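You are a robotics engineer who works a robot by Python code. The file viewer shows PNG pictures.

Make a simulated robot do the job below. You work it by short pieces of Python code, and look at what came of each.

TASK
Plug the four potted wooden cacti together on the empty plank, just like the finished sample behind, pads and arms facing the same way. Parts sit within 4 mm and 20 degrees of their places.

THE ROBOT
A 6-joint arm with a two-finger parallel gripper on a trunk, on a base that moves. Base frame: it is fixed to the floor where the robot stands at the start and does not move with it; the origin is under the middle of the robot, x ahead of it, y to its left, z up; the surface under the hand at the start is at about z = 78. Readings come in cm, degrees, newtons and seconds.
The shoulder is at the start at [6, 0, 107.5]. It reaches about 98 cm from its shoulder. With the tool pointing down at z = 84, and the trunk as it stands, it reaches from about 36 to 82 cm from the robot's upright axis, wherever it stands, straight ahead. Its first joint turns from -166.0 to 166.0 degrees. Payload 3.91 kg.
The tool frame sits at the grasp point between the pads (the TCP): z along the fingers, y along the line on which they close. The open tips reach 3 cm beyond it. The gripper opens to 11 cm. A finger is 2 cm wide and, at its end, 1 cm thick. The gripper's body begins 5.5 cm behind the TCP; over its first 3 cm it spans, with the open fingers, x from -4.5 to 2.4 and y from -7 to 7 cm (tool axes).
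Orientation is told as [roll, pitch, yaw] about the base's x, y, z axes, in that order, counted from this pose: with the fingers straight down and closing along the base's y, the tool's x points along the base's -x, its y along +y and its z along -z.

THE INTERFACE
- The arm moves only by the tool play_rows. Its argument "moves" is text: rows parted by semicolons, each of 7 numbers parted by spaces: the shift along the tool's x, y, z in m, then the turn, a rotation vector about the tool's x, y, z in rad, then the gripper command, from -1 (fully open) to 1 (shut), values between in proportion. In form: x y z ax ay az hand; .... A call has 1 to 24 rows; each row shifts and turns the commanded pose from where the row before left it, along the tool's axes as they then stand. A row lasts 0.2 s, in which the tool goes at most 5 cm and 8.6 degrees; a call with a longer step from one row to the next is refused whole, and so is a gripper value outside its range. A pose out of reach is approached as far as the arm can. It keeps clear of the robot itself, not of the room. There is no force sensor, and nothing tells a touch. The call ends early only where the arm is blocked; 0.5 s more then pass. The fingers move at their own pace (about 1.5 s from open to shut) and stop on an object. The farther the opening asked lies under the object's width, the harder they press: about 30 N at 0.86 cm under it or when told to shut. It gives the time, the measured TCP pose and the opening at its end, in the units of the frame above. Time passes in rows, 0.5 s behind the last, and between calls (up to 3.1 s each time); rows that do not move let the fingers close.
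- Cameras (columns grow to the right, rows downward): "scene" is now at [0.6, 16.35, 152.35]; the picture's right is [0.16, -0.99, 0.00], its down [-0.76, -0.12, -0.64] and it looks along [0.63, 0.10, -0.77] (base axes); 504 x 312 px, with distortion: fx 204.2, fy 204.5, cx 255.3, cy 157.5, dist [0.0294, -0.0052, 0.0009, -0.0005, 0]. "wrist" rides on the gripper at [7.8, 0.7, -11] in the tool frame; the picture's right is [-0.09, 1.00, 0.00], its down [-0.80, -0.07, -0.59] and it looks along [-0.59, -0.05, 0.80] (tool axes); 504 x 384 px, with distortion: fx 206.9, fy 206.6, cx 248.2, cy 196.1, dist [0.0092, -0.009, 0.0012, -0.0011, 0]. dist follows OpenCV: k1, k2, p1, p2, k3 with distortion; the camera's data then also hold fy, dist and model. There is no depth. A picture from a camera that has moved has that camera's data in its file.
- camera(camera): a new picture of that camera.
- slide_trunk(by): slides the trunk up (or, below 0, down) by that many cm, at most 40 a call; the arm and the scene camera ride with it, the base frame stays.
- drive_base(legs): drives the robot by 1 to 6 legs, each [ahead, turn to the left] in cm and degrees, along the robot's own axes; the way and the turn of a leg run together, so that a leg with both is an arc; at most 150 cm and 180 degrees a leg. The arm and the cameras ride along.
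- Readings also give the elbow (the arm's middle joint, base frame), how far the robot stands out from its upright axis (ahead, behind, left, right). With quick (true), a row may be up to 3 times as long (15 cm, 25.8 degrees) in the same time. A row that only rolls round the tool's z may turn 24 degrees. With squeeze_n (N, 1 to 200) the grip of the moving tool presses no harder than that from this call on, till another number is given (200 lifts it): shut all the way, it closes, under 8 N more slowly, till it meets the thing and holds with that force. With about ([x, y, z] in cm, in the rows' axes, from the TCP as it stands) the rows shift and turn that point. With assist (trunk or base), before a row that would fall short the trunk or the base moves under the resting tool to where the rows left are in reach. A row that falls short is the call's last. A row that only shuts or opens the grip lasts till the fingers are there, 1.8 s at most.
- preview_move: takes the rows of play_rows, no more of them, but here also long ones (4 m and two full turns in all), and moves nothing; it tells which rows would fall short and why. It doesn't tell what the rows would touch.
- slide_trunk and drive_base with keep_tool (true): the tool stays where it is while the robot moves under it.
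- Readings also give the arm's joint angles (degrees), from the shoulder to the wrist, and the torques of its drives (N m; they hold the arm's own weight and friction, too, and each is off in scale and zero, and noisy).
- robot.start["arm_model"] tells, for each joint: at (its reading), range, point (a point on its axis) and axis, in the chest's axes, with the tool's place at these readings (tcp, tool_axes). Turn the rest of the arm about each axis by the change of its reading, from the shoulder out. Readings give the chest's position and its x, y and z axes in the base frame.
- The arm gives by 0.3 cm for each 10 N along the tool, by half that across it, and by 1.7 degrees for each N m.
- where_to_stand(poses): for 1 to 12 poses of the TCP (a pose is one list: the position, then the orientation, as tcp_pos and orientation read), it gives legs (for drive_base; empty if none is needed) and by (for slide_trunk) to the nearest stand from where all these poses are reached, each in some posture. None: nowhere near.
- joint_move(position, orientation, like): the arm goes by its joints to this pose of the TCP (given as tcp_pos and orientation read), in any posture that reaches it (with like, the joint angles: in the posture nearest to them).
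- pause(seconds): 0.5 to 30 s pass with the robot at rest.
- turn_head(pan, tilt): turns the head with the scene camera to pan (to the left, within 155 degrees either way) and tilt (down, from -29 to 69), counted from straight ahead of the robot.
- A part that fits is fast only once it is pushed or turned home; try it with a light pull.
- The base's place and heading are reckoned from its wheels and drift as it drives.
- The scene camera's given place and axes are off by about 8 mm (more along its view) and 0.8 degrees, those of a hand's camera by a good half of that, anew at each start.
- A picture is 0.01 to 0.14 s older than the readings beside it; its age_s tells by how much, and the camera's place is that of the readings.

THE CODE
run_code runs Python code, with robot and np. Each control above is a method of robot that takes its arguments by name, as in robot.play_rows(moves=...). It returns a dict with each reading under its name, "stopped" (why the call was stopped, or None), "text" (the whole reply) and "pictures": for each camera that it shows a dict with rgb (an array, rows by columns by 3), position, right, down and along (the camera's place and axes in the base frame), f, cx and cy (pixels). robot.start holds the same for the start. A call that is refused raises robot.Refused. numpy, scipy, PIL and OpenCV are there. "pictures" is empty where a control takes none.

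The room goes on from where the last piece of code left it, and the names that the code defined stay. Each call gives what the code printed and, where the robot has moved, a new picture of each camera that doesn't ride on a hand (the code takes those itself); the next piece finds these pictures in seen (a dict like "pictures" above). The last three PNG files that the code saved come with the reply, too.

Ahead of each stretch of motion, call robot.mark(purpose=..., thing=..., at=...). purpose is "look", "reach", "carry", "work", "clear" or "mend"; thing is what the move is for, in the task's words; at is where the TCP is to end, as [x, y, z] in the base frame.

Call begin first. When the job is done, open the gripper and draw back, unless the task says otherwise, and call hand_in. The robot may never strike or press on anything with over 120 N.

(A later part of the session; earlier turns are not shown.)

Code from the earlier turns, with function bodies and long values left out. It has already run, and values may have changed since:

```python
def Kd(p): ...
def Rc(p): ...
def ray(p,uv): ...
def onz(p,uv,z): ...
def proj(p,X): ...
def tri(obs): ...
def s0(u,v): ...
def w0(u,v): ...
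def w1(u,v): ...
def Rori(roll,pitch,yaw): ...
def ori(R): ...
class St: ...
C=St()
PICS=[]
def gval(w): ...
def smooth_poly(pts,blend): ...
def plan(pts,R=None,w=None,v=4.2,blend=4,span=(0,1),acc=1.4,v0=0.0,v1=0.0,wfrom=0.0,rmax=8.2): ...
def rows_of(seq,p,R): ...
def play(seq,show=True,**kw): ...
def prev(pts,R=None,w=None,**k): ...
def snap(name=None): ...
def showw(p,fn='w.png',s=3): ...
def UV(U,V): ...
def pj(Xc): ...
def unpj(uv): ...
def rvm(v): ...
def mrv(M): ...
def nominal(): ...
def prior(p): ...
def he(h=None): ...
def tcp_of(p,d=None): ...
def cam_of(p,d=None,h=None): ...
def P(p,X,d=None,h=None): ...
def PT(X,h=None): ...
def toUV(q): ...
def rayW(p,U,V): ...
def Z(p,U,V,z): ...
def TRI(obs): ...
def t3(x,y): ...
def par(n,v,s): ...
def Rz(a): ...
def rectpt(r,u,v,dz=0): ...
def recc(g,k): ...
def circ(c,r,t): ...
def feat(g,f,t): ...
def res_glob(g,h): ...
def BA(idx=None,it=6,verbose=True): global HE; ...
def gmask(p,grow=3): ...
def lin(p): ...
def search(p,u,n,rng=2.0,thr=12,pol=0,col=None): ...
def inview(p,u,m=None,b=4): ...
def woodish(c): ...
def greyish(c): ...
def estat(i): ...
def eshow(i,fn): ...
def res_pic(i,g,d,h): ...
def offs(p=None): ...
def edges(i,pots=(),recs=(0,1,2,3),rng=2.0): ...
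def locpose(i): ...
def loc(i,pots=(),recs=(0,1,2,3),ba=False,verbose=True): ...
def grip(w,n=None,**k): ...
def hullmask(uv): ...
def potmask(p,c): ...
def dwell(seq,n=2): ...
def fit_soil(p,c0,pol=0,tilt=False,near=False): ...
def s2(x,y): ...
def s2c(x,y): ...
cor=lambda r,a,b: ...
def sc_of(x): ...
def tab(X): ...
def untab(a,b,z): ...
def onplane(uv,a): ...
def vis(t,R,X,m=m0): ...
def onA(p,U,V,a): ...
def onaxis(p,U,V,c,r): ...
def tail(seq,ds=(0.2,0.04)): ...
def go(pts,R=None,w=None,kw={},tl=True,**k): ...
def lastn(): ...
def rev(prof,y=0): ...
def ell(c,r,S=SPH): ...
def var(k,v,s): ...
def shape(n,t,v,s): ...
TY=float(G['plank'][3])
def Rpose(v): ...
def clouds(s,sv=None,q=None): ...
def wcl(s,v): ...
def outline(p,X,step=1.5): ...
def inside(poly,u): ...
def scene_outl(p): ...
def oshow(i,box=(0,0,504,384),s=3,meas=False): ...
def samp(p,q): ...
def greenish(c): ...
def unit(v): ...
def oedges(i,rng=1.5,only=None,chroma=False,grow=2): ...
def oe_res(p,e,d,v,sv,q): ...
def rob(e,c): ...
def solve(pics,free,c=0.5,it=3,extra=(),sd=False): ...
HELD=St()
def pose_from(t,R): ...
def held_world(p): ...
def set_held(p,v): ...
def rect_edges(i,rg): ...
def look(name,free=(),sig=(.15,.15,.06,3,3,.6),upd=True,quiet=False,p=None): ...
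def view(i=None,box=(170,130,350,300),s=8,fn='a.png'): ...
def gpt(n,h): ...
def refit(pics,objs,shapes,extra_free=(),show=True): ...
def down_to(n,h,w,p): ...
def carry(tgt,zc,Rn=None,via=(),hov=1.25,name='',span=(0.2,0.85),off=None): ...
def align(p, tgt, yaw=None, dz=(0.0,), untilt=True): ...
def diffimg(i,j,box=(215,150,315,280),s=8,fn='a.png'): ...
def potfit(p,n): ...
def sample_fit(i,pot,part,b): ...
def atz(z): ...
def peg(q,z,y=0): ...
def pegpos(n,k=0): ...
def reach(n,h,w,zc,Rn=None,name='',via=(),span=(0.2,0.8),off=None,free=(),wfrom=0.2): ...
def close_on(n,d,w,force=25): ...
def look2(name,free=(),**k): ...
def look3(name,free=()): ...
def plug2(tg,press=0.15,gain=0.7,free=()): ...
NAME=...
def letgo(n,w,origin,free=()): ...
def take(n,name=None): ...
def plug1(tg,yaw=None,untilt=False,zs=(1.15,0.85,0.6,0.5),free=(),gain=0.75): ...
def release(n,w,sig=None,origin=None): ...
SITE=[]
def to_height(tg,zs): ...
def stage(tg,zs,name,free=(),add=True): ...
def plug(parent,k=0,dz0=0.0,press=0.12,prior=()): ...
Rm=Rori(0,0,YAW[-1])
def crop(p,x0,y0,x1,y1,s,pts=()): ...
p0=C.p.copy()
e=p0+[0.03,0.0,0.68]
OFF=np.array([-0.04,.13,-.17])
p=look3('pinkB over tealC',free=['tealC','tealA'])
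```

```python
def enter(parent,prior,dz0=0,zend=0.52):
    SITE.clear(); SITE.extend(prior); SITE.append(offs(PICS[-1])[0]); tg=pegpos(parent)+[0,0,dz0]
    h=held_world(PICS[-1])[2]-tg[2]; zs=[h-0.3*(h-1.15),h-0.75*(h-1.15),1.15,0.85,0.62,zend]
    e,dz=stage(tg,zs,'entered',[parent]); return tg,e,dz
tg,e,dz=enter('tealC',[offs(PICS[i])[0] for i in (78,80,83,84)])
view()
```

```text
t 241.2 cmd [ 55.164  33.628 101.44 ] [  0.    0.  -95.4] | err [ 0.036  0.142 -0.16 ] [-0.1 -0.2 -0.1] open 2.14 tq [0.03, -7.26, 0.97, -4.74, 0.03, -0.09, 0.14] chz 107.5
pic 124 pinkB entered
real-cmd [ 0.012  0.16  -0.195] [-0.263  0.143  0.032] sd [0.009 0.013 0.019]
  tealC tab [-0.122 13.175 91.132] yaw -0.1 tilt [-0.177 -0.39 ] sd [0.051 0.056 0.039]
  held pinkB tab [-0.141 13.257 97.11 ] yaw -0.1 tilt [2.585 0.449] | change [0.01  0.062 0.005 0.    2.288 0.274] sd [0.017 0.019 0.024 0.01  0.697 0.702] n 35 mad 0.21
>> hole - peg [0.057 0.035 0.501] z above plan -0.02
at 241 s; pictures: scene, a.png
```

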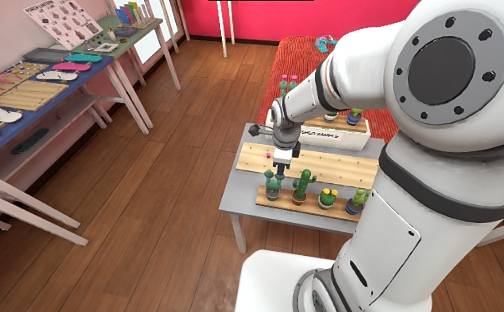

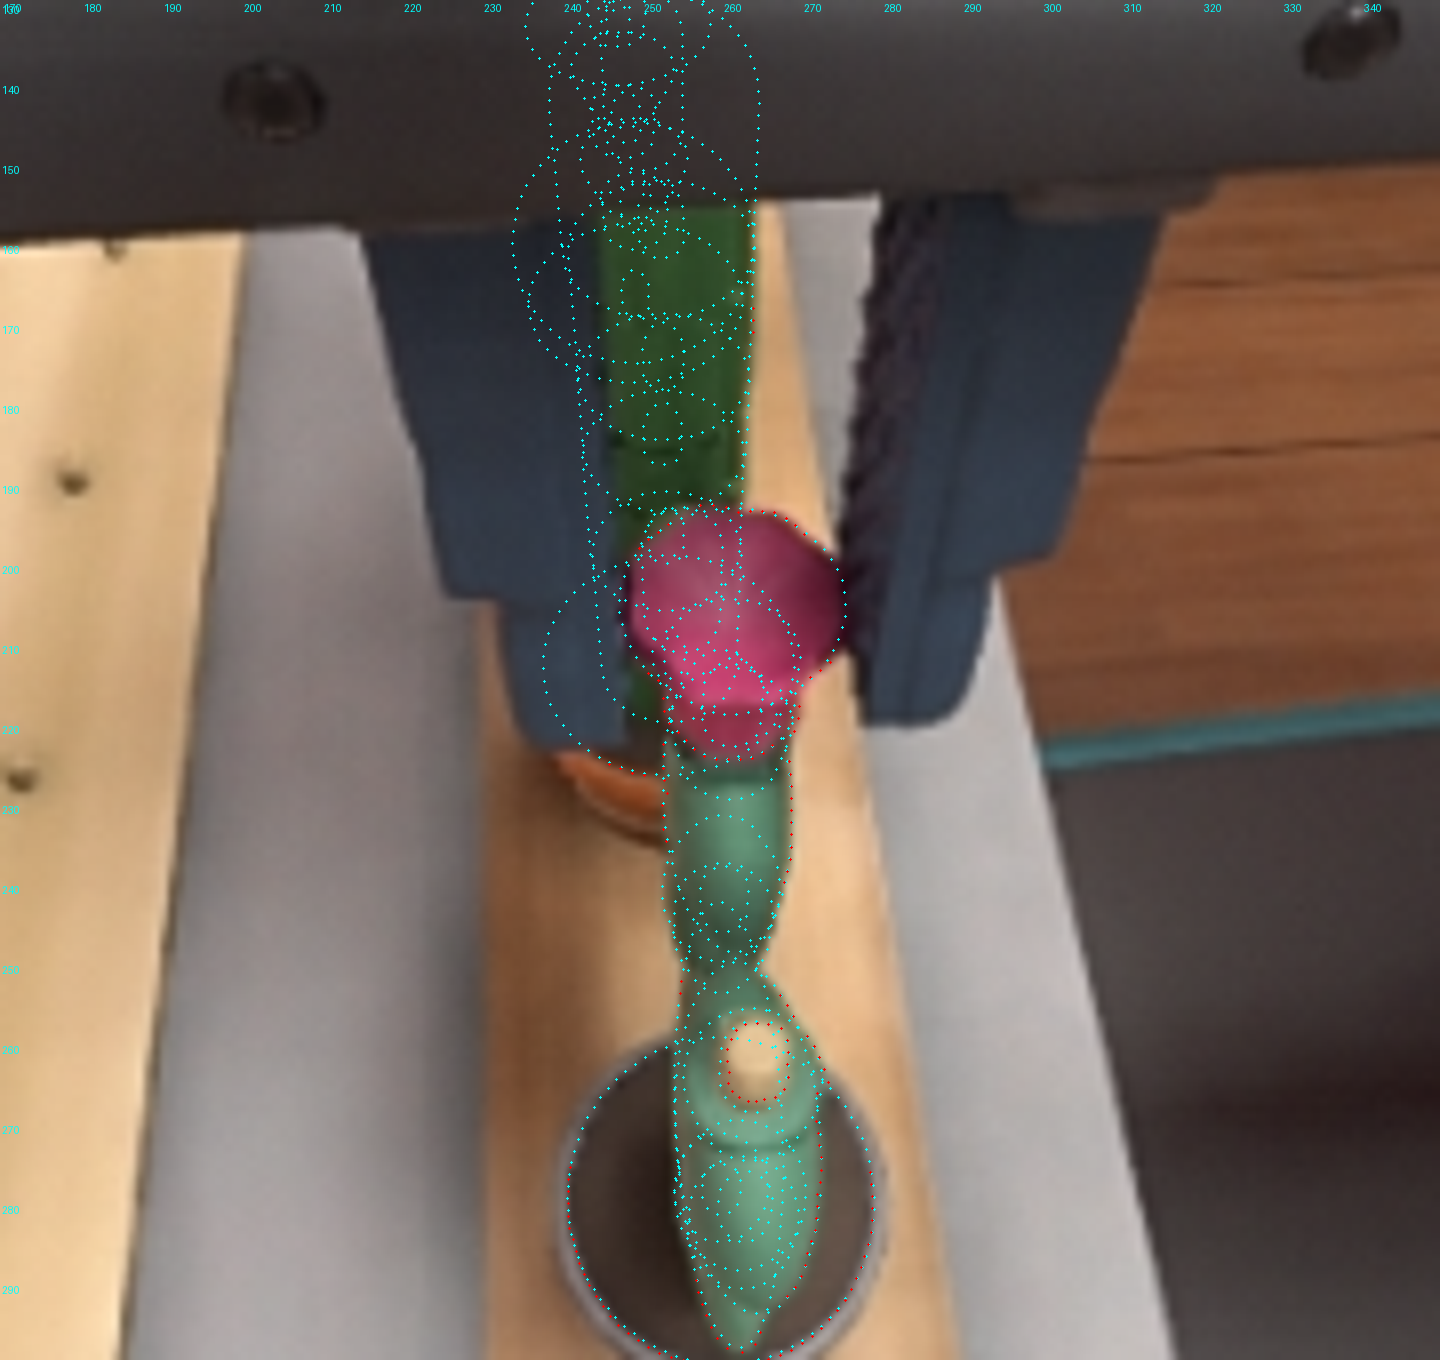

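```python
robot.mark(purpose='work',thing=NAME['pinkB'],at=list(C.p-[0,0,.6]))
e,dz=stage(tg+[0.02,0,0],(0.25,0.0,-0.1),'home',['tealC'],add=False)
view()
```

```text
t 242.0 cmd [ 55.178  33.624 100.823] [  0.    0.  -95.4] | err [-0.028  0.136 -0.093] [-0.1 -0.1  0. ] open 2.14 tq [-0.36, -7.42, 0.23, -4.18, -0.13, 0.02, 0.14] chz 107.5
pic 125 pinkB home
real-cmd [-0.072  0.171 -0.078] [-0.211  0.094  0.037] sd [0.008 0.012 0.019]
  tealC tab [-0.123 13.171 91.134] yaw 1.7 tilt [-0.006 -0.686] sd [0.051 0.056 0.04 ]
  held pinkB tab [-0.232 13.26  96.608] yaw -0.1 tilt [2.713 0.478] | change [-0.015  0.064  0.002  0.     2.364  0.351] sd [0.018 0.021 0.024 0.01  0.784 0.802] n 36 mad 0.22
>> hole - peg [-0.028  0.045  0.002] z above plan 0.10
at 242 s; pictures: scene, a.png
```

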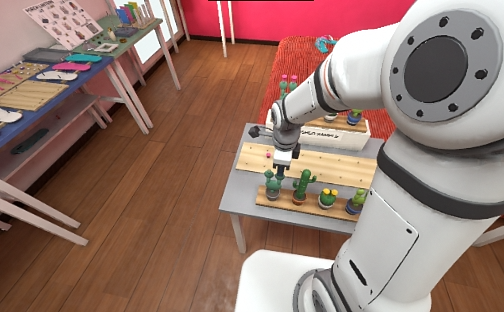

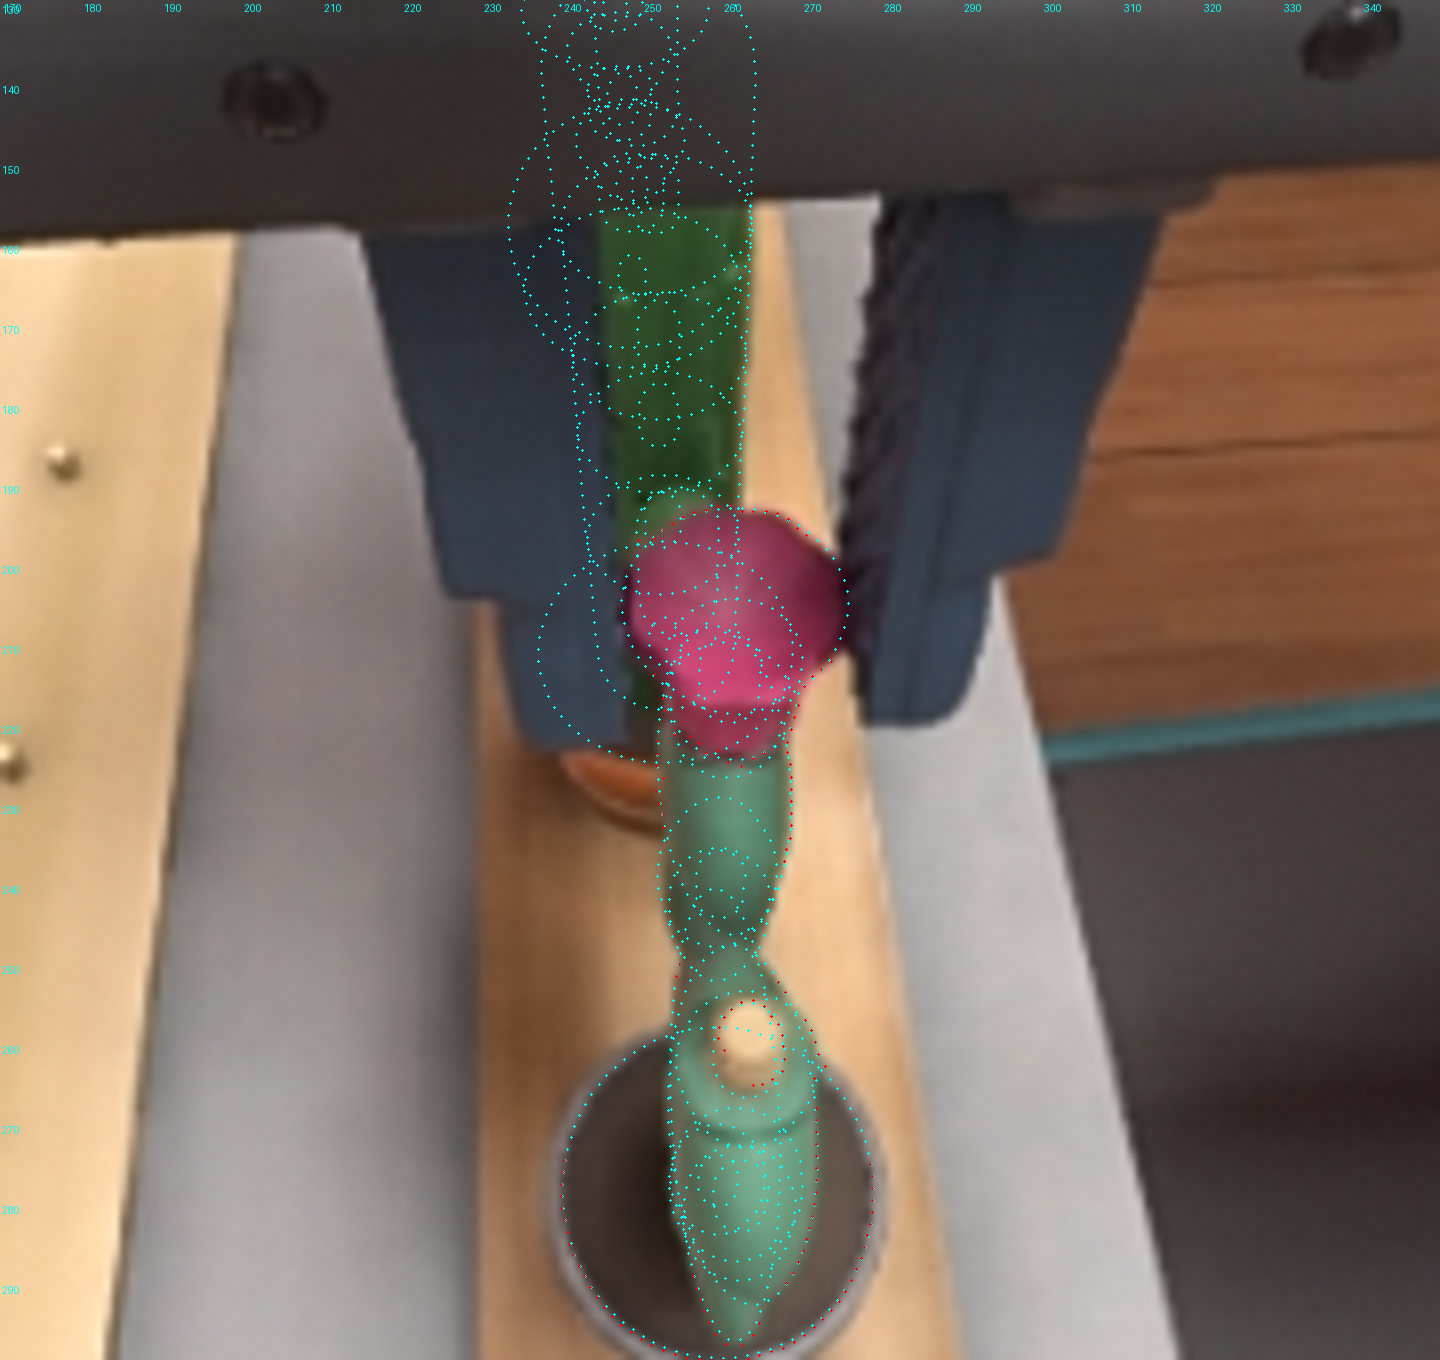

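```python
hw=held_world(PICS[-1])[:3].copy()
p=letgo('pinkB',3.6,hw,['tealA'])
print(tab(pegpos('tealA')))
view(fn='b.png')
p,d=reach('pinkA',3.6,3.6,101.8,Rm,NAME['pinkA'],off=np.array([-.08,.15,-.16]),via=[untab(9,16,102.8)],free=['pinkA'])
view()
```

```text
t 242.6 cmd [ 55.178  33.624 100.823] [  0.    0.  -95.4] | err [-0.018  0.146 -0.113] [-0.1 -0.1  0. ] open 3.65 tq [-0.64, -7.35, 0.1, -4.57, -0.06, 0.07, 0.11] chz 107.5
pic 126 pinkB released
real-cmd [-0.08   0.136 -0.099] [-0.156  0.071  0.074] sd [0.011 0.021 0.018]
  pinkB tab [-0.189 13.249 96.601] yaw -0.1 tilt [ 1.759 -0.339] sd [0.016 0.027 0.036]
  tealA tab [-0.   16.9  91.12] yaw -0.4 tilt [-0.135 -0.197] sd [0.032 0.053 0.04 ]
[-0.02  16.911 96.607]
t 245.6 cmd [75.953 38.031 82.433] [  0.    0.  -95.4] | err [ 0.107  0.229 -0.193] [-0.1 -0.1  0. ] open 3.65 tq [-0.26, -16.2, 0.29, -4.21, -0.02, 0.12, 0.04] chz 107.5
pic 127 at pinkA
real-cmd [ 0.077  0.246 -0.142] [-0.119  0.077  0.121] sd [0.011 0.019 0.011]
  pinkA tab [20.043 19.608 78.676] yaw 0.0 tilt [0. 0.] sd [0.013 0.024 0.019]
to go [-0.172 -0.044 -0.015]
at 246 s; pictures: scene, b.png, a.png
```

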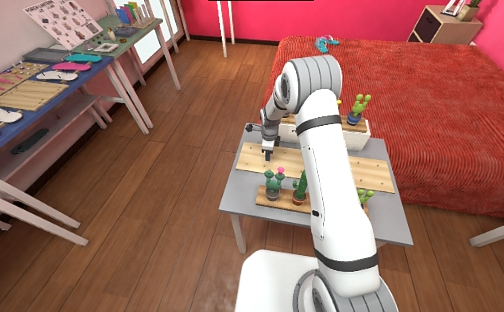

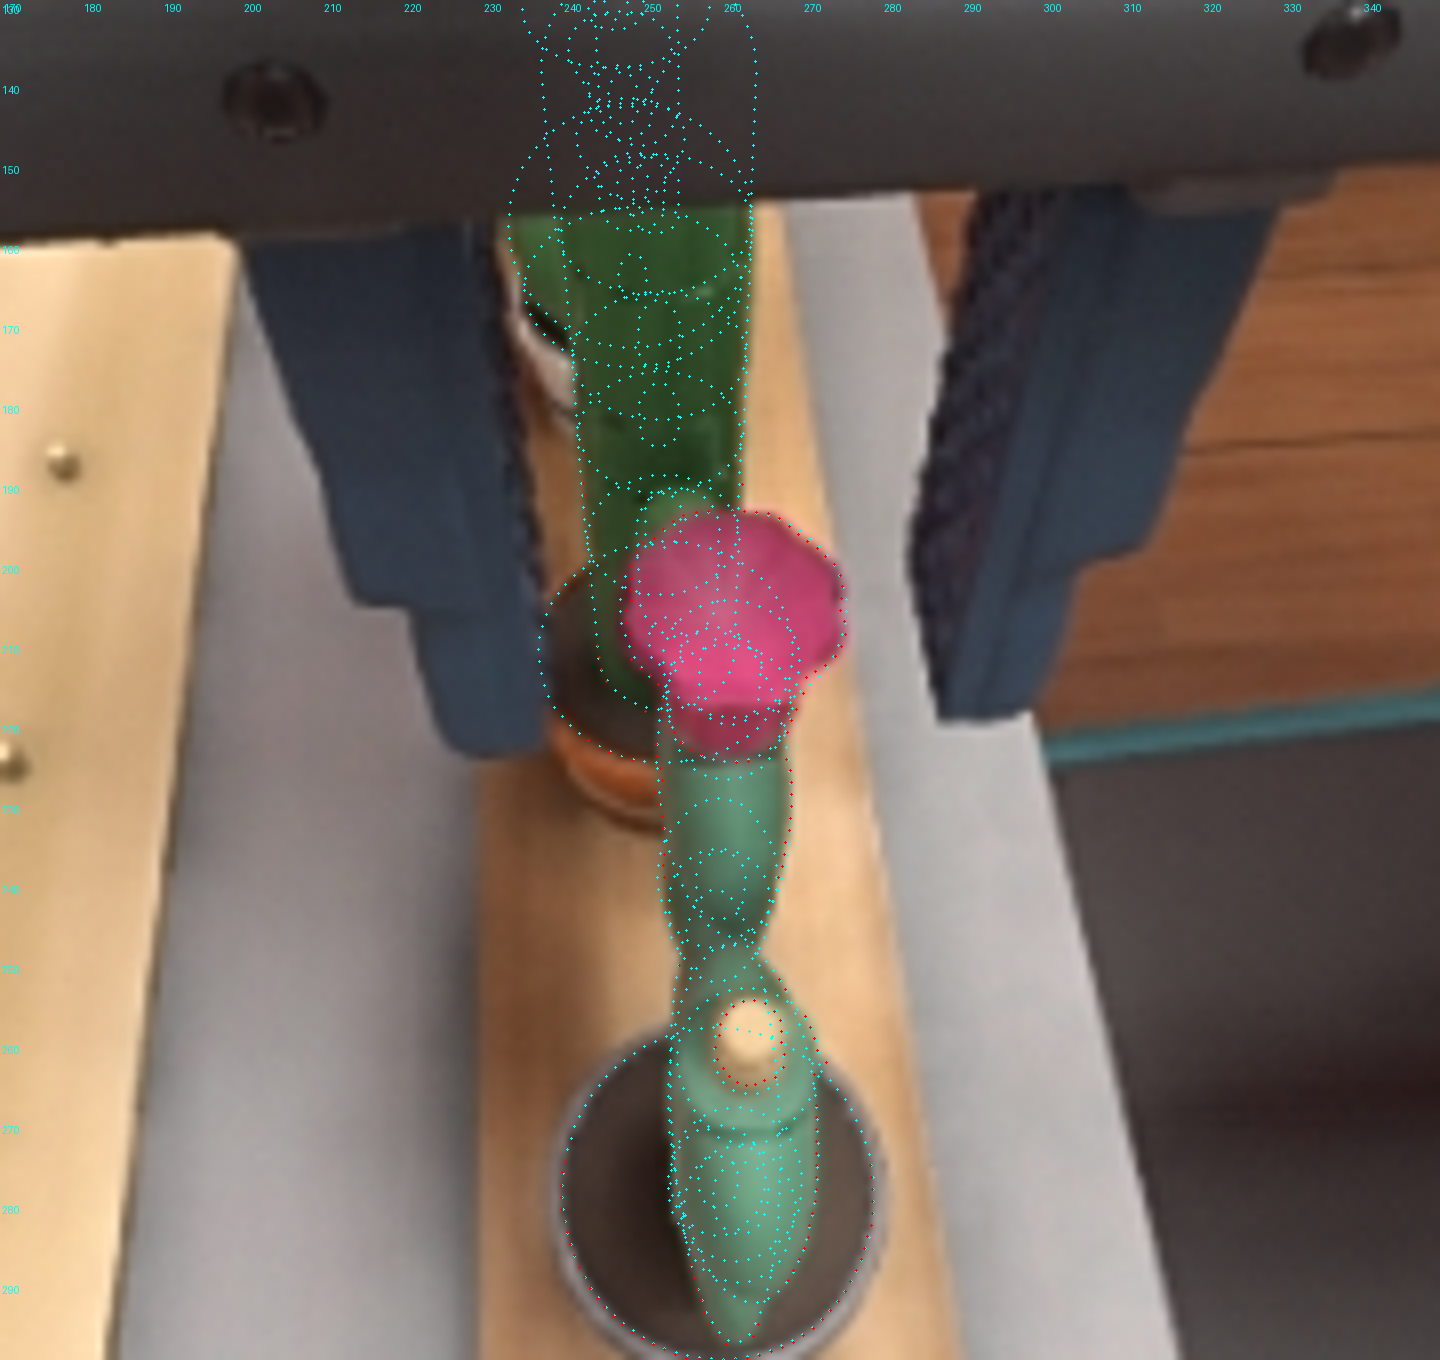

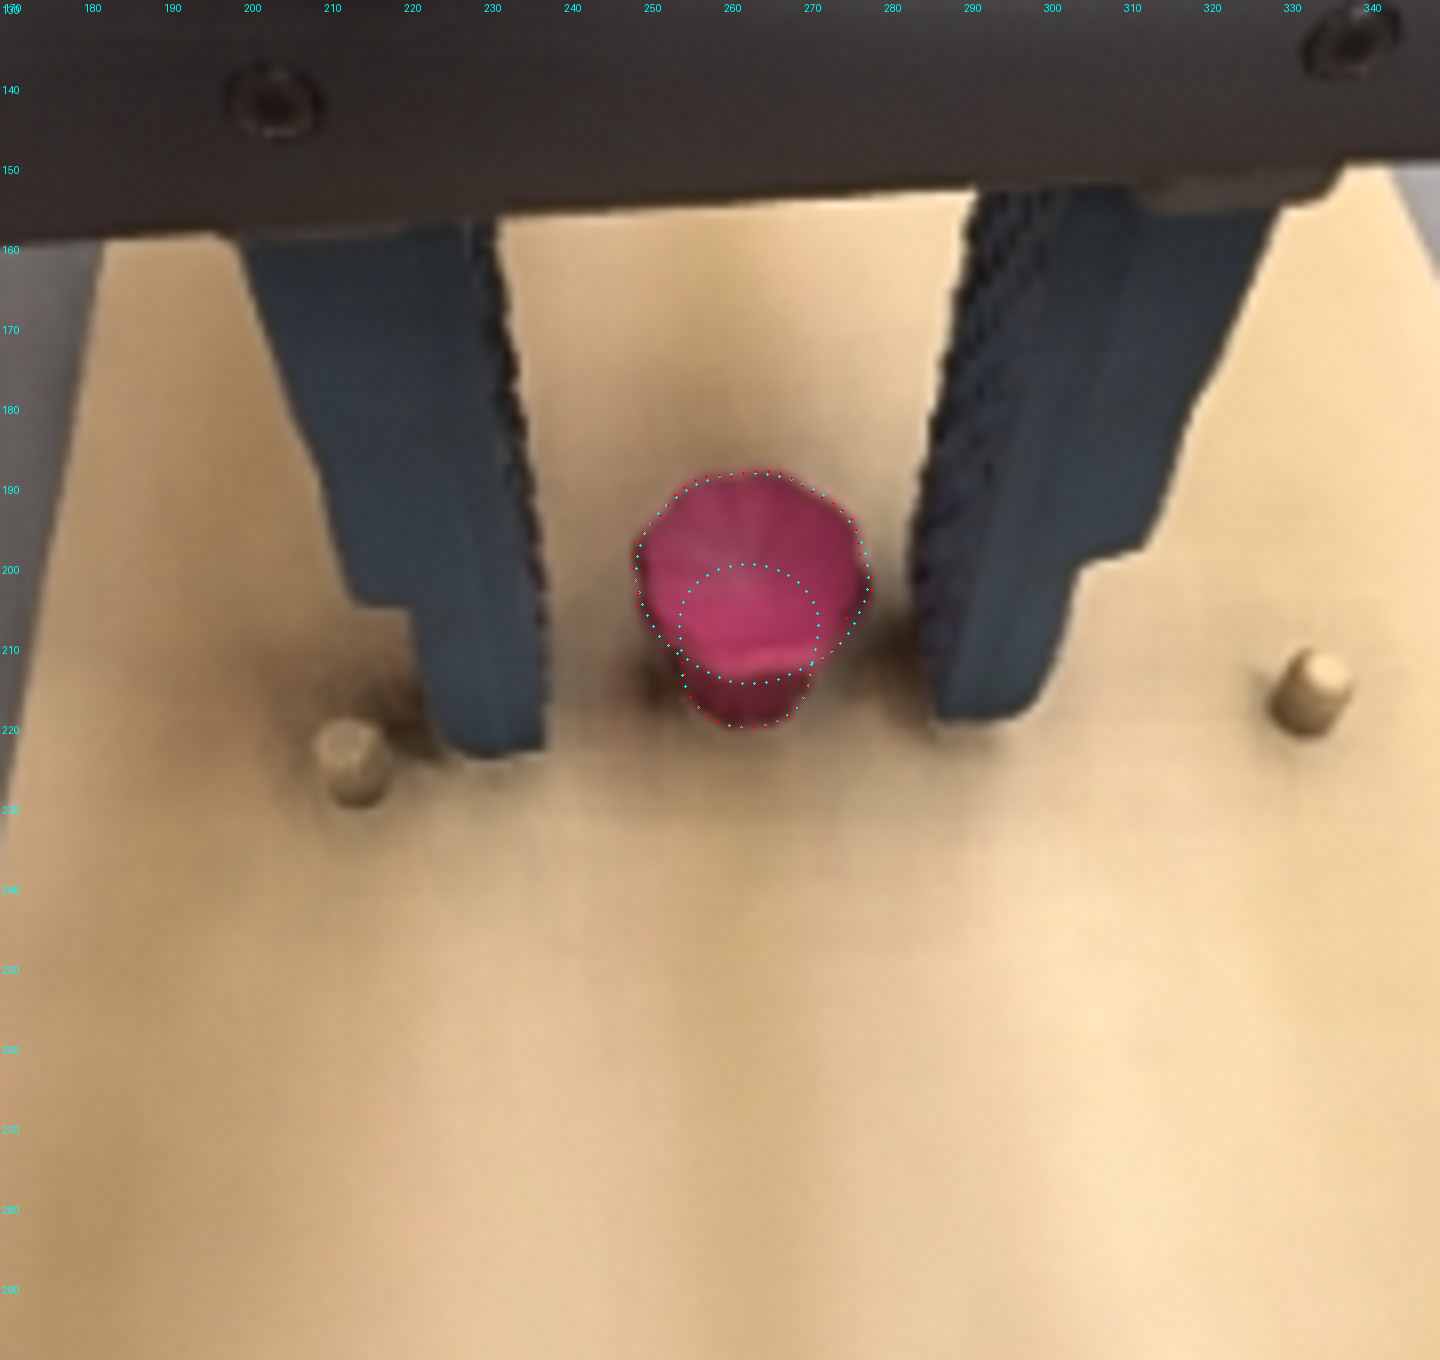

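```python
p=close_on('pinkA',d*[.55,.5,0],3.0,force=15)
print(HELD.t, HELD.R)
view()
```

```text
t 247.0 cmd [75.859 38.009 82.433] [  0.    0.  -95.4] | err [ 0.121  0.191 -0.143] [-0.1 -0.1 -0.1] open 2.14 tq [0.04, -16.23, 0.06, -4.03, -0.14, 0.1, 0.17] chz 107.51
pic 128 pinkA gripped
in hand before [0.096 0.001 3.657]
real-cmd [ 0.061  0.13  -0.099] [-0.11   0.103  0.113] sd [0.011 0.019 0.01 ]
  held pinkA tab [20.097 19.584 78.679] yaw -0.0 tilt [ 0.338 -0.14 ] | change [ 0.052 -0.029  0.003  0.     0.338 -0.14 ] sd [0.012 0.013 0.014 0.01  0.48  0.499] n 36 mad 0.21
in hand [0.072 0.055 3.654]
[0.072 0.055 3.654] [[-0.002  1.    -0.008]
 [ 1.     0.002 -0.003]
 [-0.003 -0.008 -1.   ]]
at 247 s; pictures: scene, a.png
```

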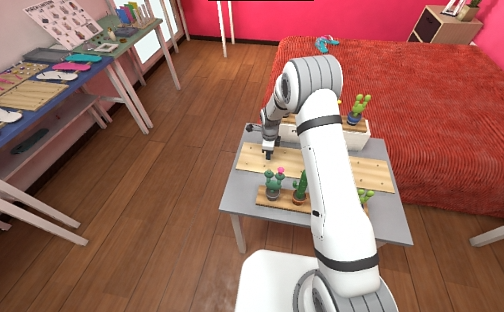

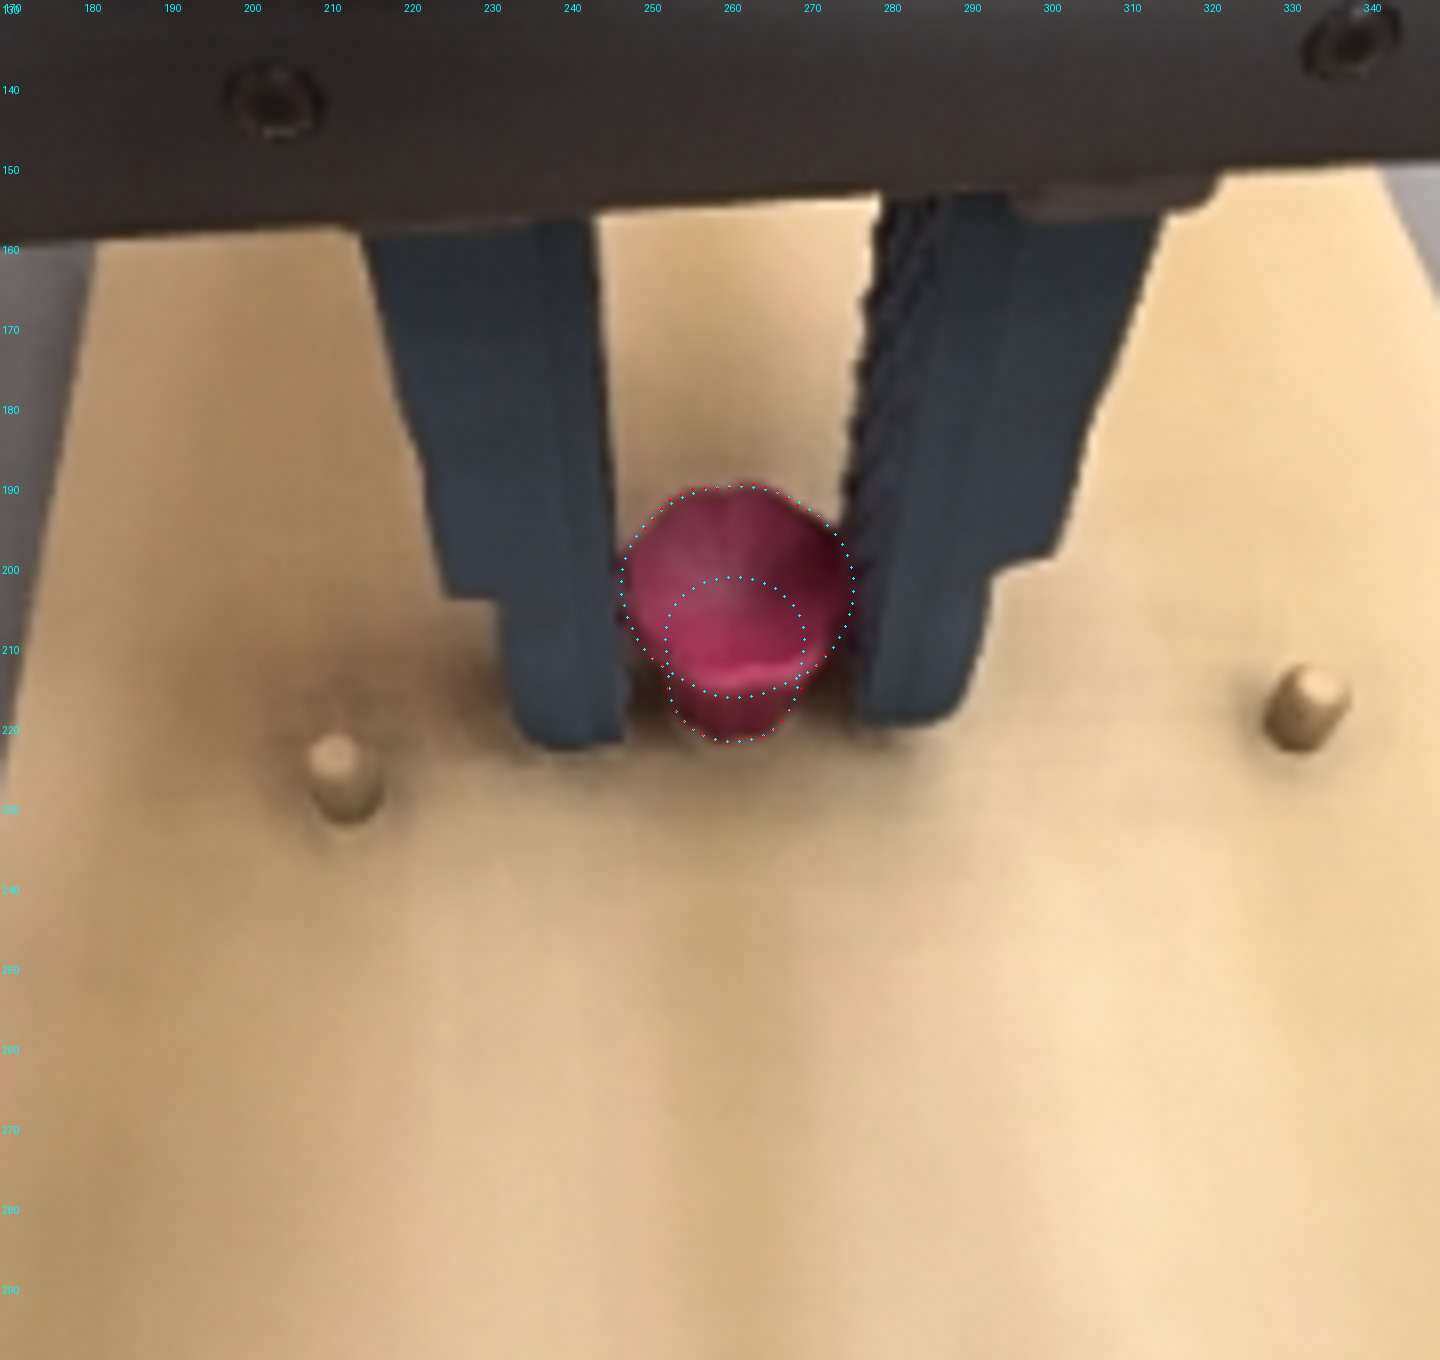

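```python
OFF=np.array([-0.03,.13,-.17])
carry(pegpos('tealA'),101.3,name=NAME['pinkA'],hov=3.4,via=[untab(8,17.6,0)],off=OFF)
p=look3('pinkA over tealA',free=['tealA']); print(held_world(p)[:3]-pegpos('tealA'), tab(pegpos('tealA')))
view()
```

```text
t 250.8 cmd [ 55.663  37.246 103.831] [  0.    0.  -95.4] | err [ 0.027  0.144 -0.151] [-0.1 -0.1  0. ] open 2.14 tq [-0.57, -7.85, 0.31, -4.99, -0.02, -0.06, 0.11] chz 107.5
pic 129 pinkA over tealA
real-cmd [-0.083  0.057 -0.158] [-0.226  0.083  0.079] sd [0.016 0.021 0.021]
  tealA tab [ 0.01  16.902 91.123] yaw -0.2 tilt [ 0.139 -0.375] sd [0.041 0.056 0.04 ]
  held pinkA tab [ -0.083  16.826 100.019] yaw -0.0 tilt [-1.202  2.71 ] | change [-0.012  0.009  0.001  0.    -1.424  2.871] sd [0.014 0.017 0.025 0.01  0.779 0.847] n 20 mad 0.15
[-0.051 -0.062  3.409] [-0.025 16.886 96.609]
at 251 s; pictures: scene, a.png
```

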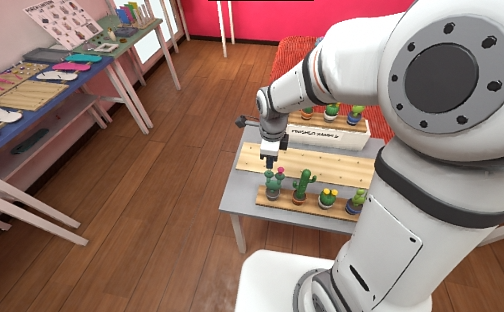

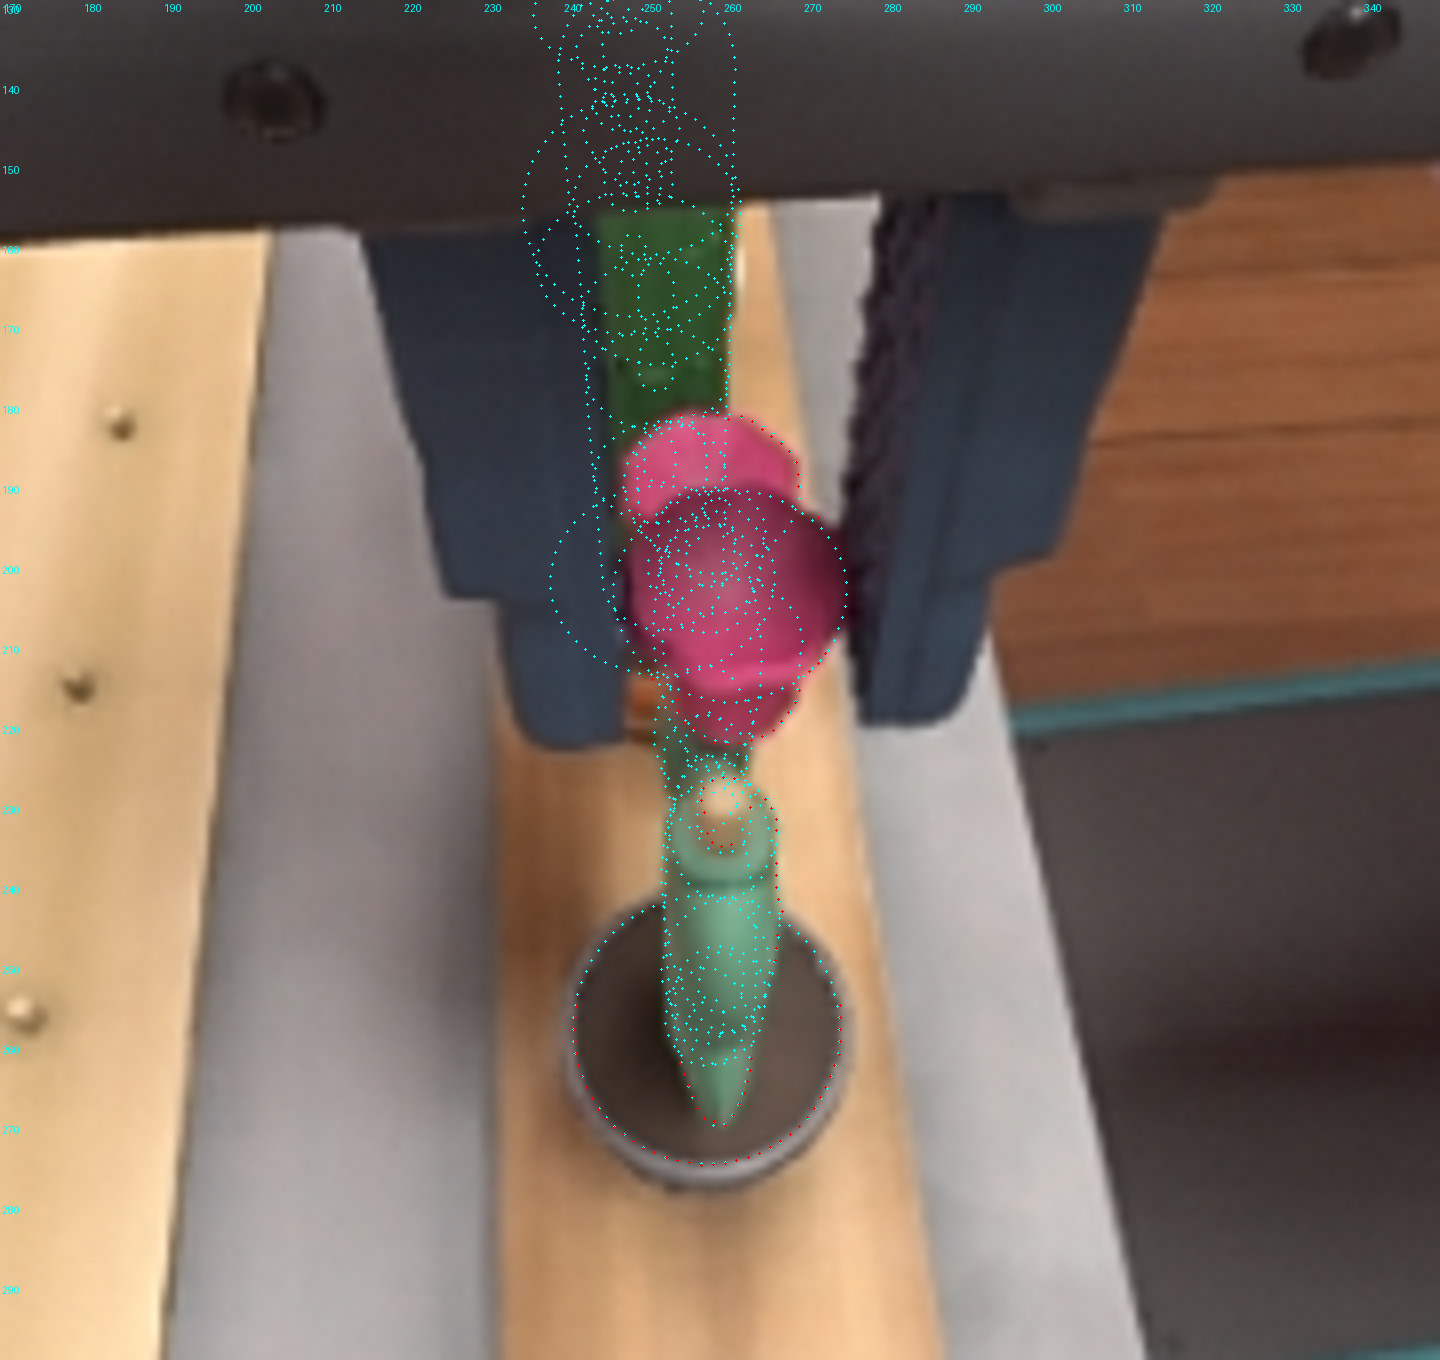

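```python
tg,e,dz=enter('tealA',[offs(PICS[i])[0] for i in (83,84)]+[np.array([-.03,.08,-.17])]*2)
if dz<0.07:
    robot.mark(purpose='work',thing=NAME['pinkA'],at=list(C.p-[0,0,.6]))
    e,dz=stage(tg,(0.25,0.0,-0.1),'home',['tealA'],add=False)
view()
```

```text
t 252.2 cmd [ 55.692  37.272 100.95 ] [  0.    0.  -95.4] | err [ 0.008  0.078 -0.11 ] [-0.1 -0.1 -0.1] open 2.14 tq [-0.23, -8.58, -0.12, -5.3, -0.05, -0.08, 0.1] chz 107.5
pic 130 pinkA entered
real-cmd [-0.052  0.013 -0.184] [-0.2    0.049  0.006] sd [0.011 0.02  0.02 ]
  tealA tab [-0.036 16.917 91.131] yaw -0.4 tilt [0.091 0.055] sd [0.055 0.058 0.04 ]
  held pinkA tab [ 0.004 16.854 97.112] yaw -0.1 tilt [ 1.611 -0.688] | change [ 0.015  0.044  0.001  0.     1.363 -0.493] sd [0.017 0.018 0.024 0.01  0.646 0.726] n 31 mad 0.21
>> hole - peg [ 0.011 -0.078  0.502] z above plan -0.02
t 253.0 cmd [ 55.688  37.282 100.333] [  0.    0.  -95.4] | err [ 0.042  0.168 -0.153] [-0.1 -0.1  0. ] open 2.14 tq [-0.11, -8.77, 0.25, -4.98, -0.01, 0.09, 0.1] chz 107.51
pic 131 pinkA home
real-cmd [-0.021  0.044 -0.191] [-0.18   0.032  0.003] sd [0.011 0.019 0.02 ]
  tealA tab [-0.032 16.917 91.131] yaw -0.7 tilt [0.119 0.204] sd [0.055 0.058 0.04 ]
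  held pinkA tab [-0.005 16.903 96.493] yaw -0.1 tilt [2.048 0.557] | change [-0.018  0.051  0.006  0.     1.781  0.769] sd [0.012 0.019 0.024 0.01  0.818 0.861] n 33 mad 0.20
>> hole - peg [ 0.04  -0.036 -0.122] z above plan -0.02
at 253 s; pictures: scene, a.png
```

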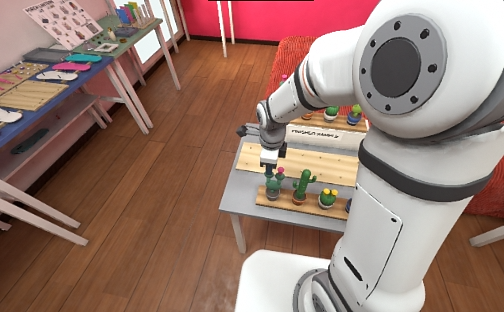

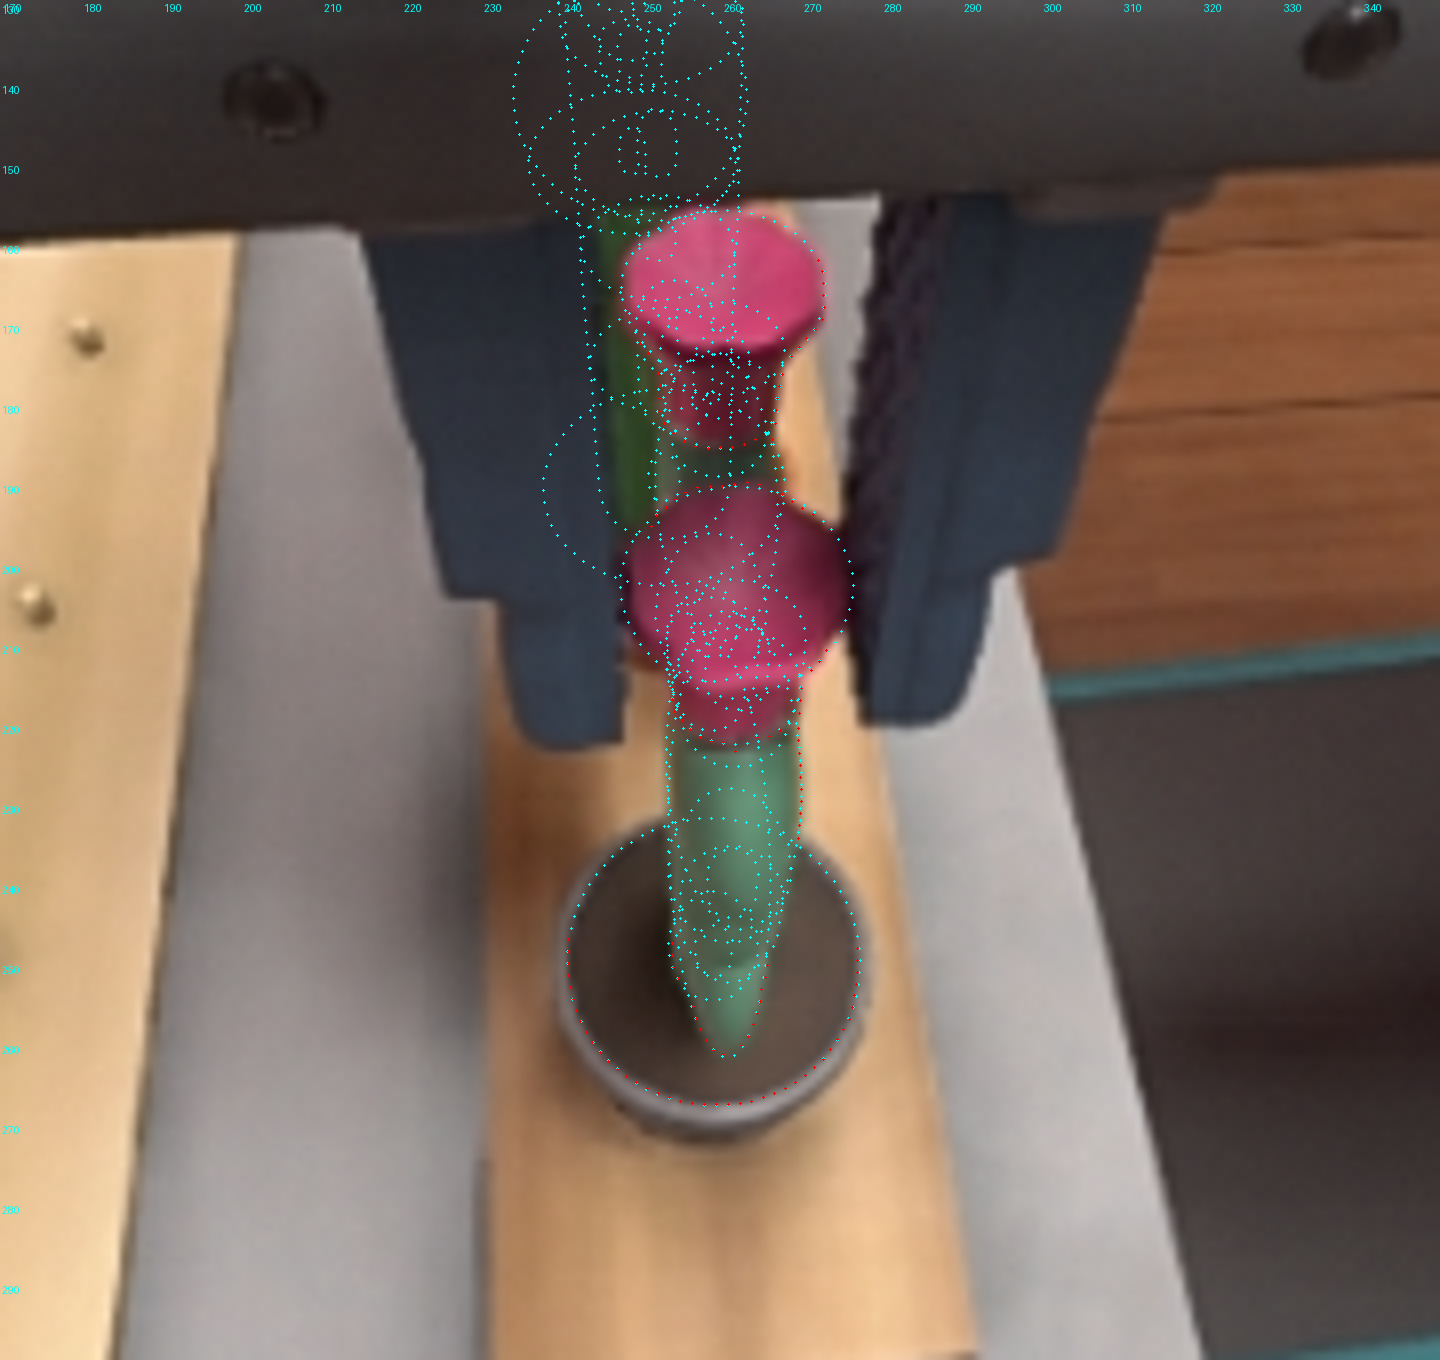

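```python
hw=held_world(PICS[-1])[:3].copy(); hw[2]=96.55
p=letgo('pinkA',3.8,hw,[])
view(fn='b.png')
t,R=tcp_of(p)
cp=np.array([7.8,0.7,-11]); ax=np.array([[-0.09,1,0],[-0.8,-0.07,-0.59],[-0.59,-0.05,0.8]])
def pix(X,T,R):
    q=ax@(R.T@(X-T)-cp); return np.array([503-(248.2+206.9*q[0]/q[2]),383-(196.1+206.6*q[1]/q[2])]).round(0)
pts={'pinkA':(0,17,98.7),'grey':(0,15,80),'tip':(0,5,99.6),'orange':(0,5,80),'yel':(0,-5,89.5),'lime':(0,-17,93.9),'blue':(0,-15,80)}
for nm,T,Rr in (('side',untab(9,8,113),Rm),('side2',untab(8,4,112),Rm),('back',untab(-6,6,114),Rm),('front',untab(-3,2,114),Rori(0,0,TY))):
    print(nm,{k:tuple(pix(untab(*v),T,Rr)) for k,v in pts.items()})
```

```text
t 253.9 cmd [ 55.688  37.282 100.333] [  0.    0.  -95.4] | err [ 0.042  0.158 -0.173] [-0.1 -0.1  0. ] open 3.76 tq [0.32, -7.93, 0.6, -4.48, -0.05, 0.02, 0.09] chz 107.5
pic 132 pinkA released
real-cmd [-0.005  0.043 -0.215] [-0.181  0.056  0.009] sd [0.009 0.017 0.019]
  pinkA tab [ 0.001 16.924 96.538] yaw -0.1 tilt [1.782 0.041] sd [0.014 0.025 0.035]
side {'pinkA': (np.float64(356.0), np.float64(344.0)), 'grey': (np.float64(310.0), np.float64(328.0)), 'tip': (np.float64(323.0), np.float64(227.0)), 'orange': (np.float64(298.0), np.float64(269.0)), 'yel': (np.float64(295.0), np.float64(202.0)), 'lime': (np.float64(287.0), np.float64(144.0)), 'blue': (np.float64(281.0), np.float64(189.0))}
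side2 {'pinkA': (np.float64(368.0), np.float64(407.0)), 'grey': (np.float64(311.0), np.float64(358.0)), 'tip': (np.float64(327.0), np.float64(256.0)), 'orange': (np.float64(298.0), np.float64(290.0)), 'yel': (np.float64(295.0), np.float64(219.0)), 'lime': (np.float64(286.0), np.float64(154.0)), 'blue': (np.float64(280.0), np.float64(200.0))}
back {'pinkA': (np.float64(200.0), np.float64(389.0)), 'grey': (np.float64(224.0), np.float64(351.0)), 'tip': (np.float64(205.0), np.float64(255.0)), 'orange': (np.float64(224.0), np.float64(287.0)), 'yel': (np.float64(218.0), np.float64(220.0)), 'lime': (np.float64(216.0), np.float64(158.0)), 'blue': (np.float64(224.0), np.float64(202.0))}
front {'pinkA': (np.float64(136.0), np.float64(248.0)), 'grey': (np.float64(189.0), np.float64(280.0)), 'tip': (np.float64(229.0), np.float64(237.0)), 'orange': (np.float64(239.0), np.float64(275.0)), 'yel': (np.float64(294.0), np.float64(256.0)), 'lime': (np.float64(375.0), np.float64(240.0)), 'blue': (np.float64(335.0), np.float64(267.0))}
at 254 s; pictures: scene, b.png
```

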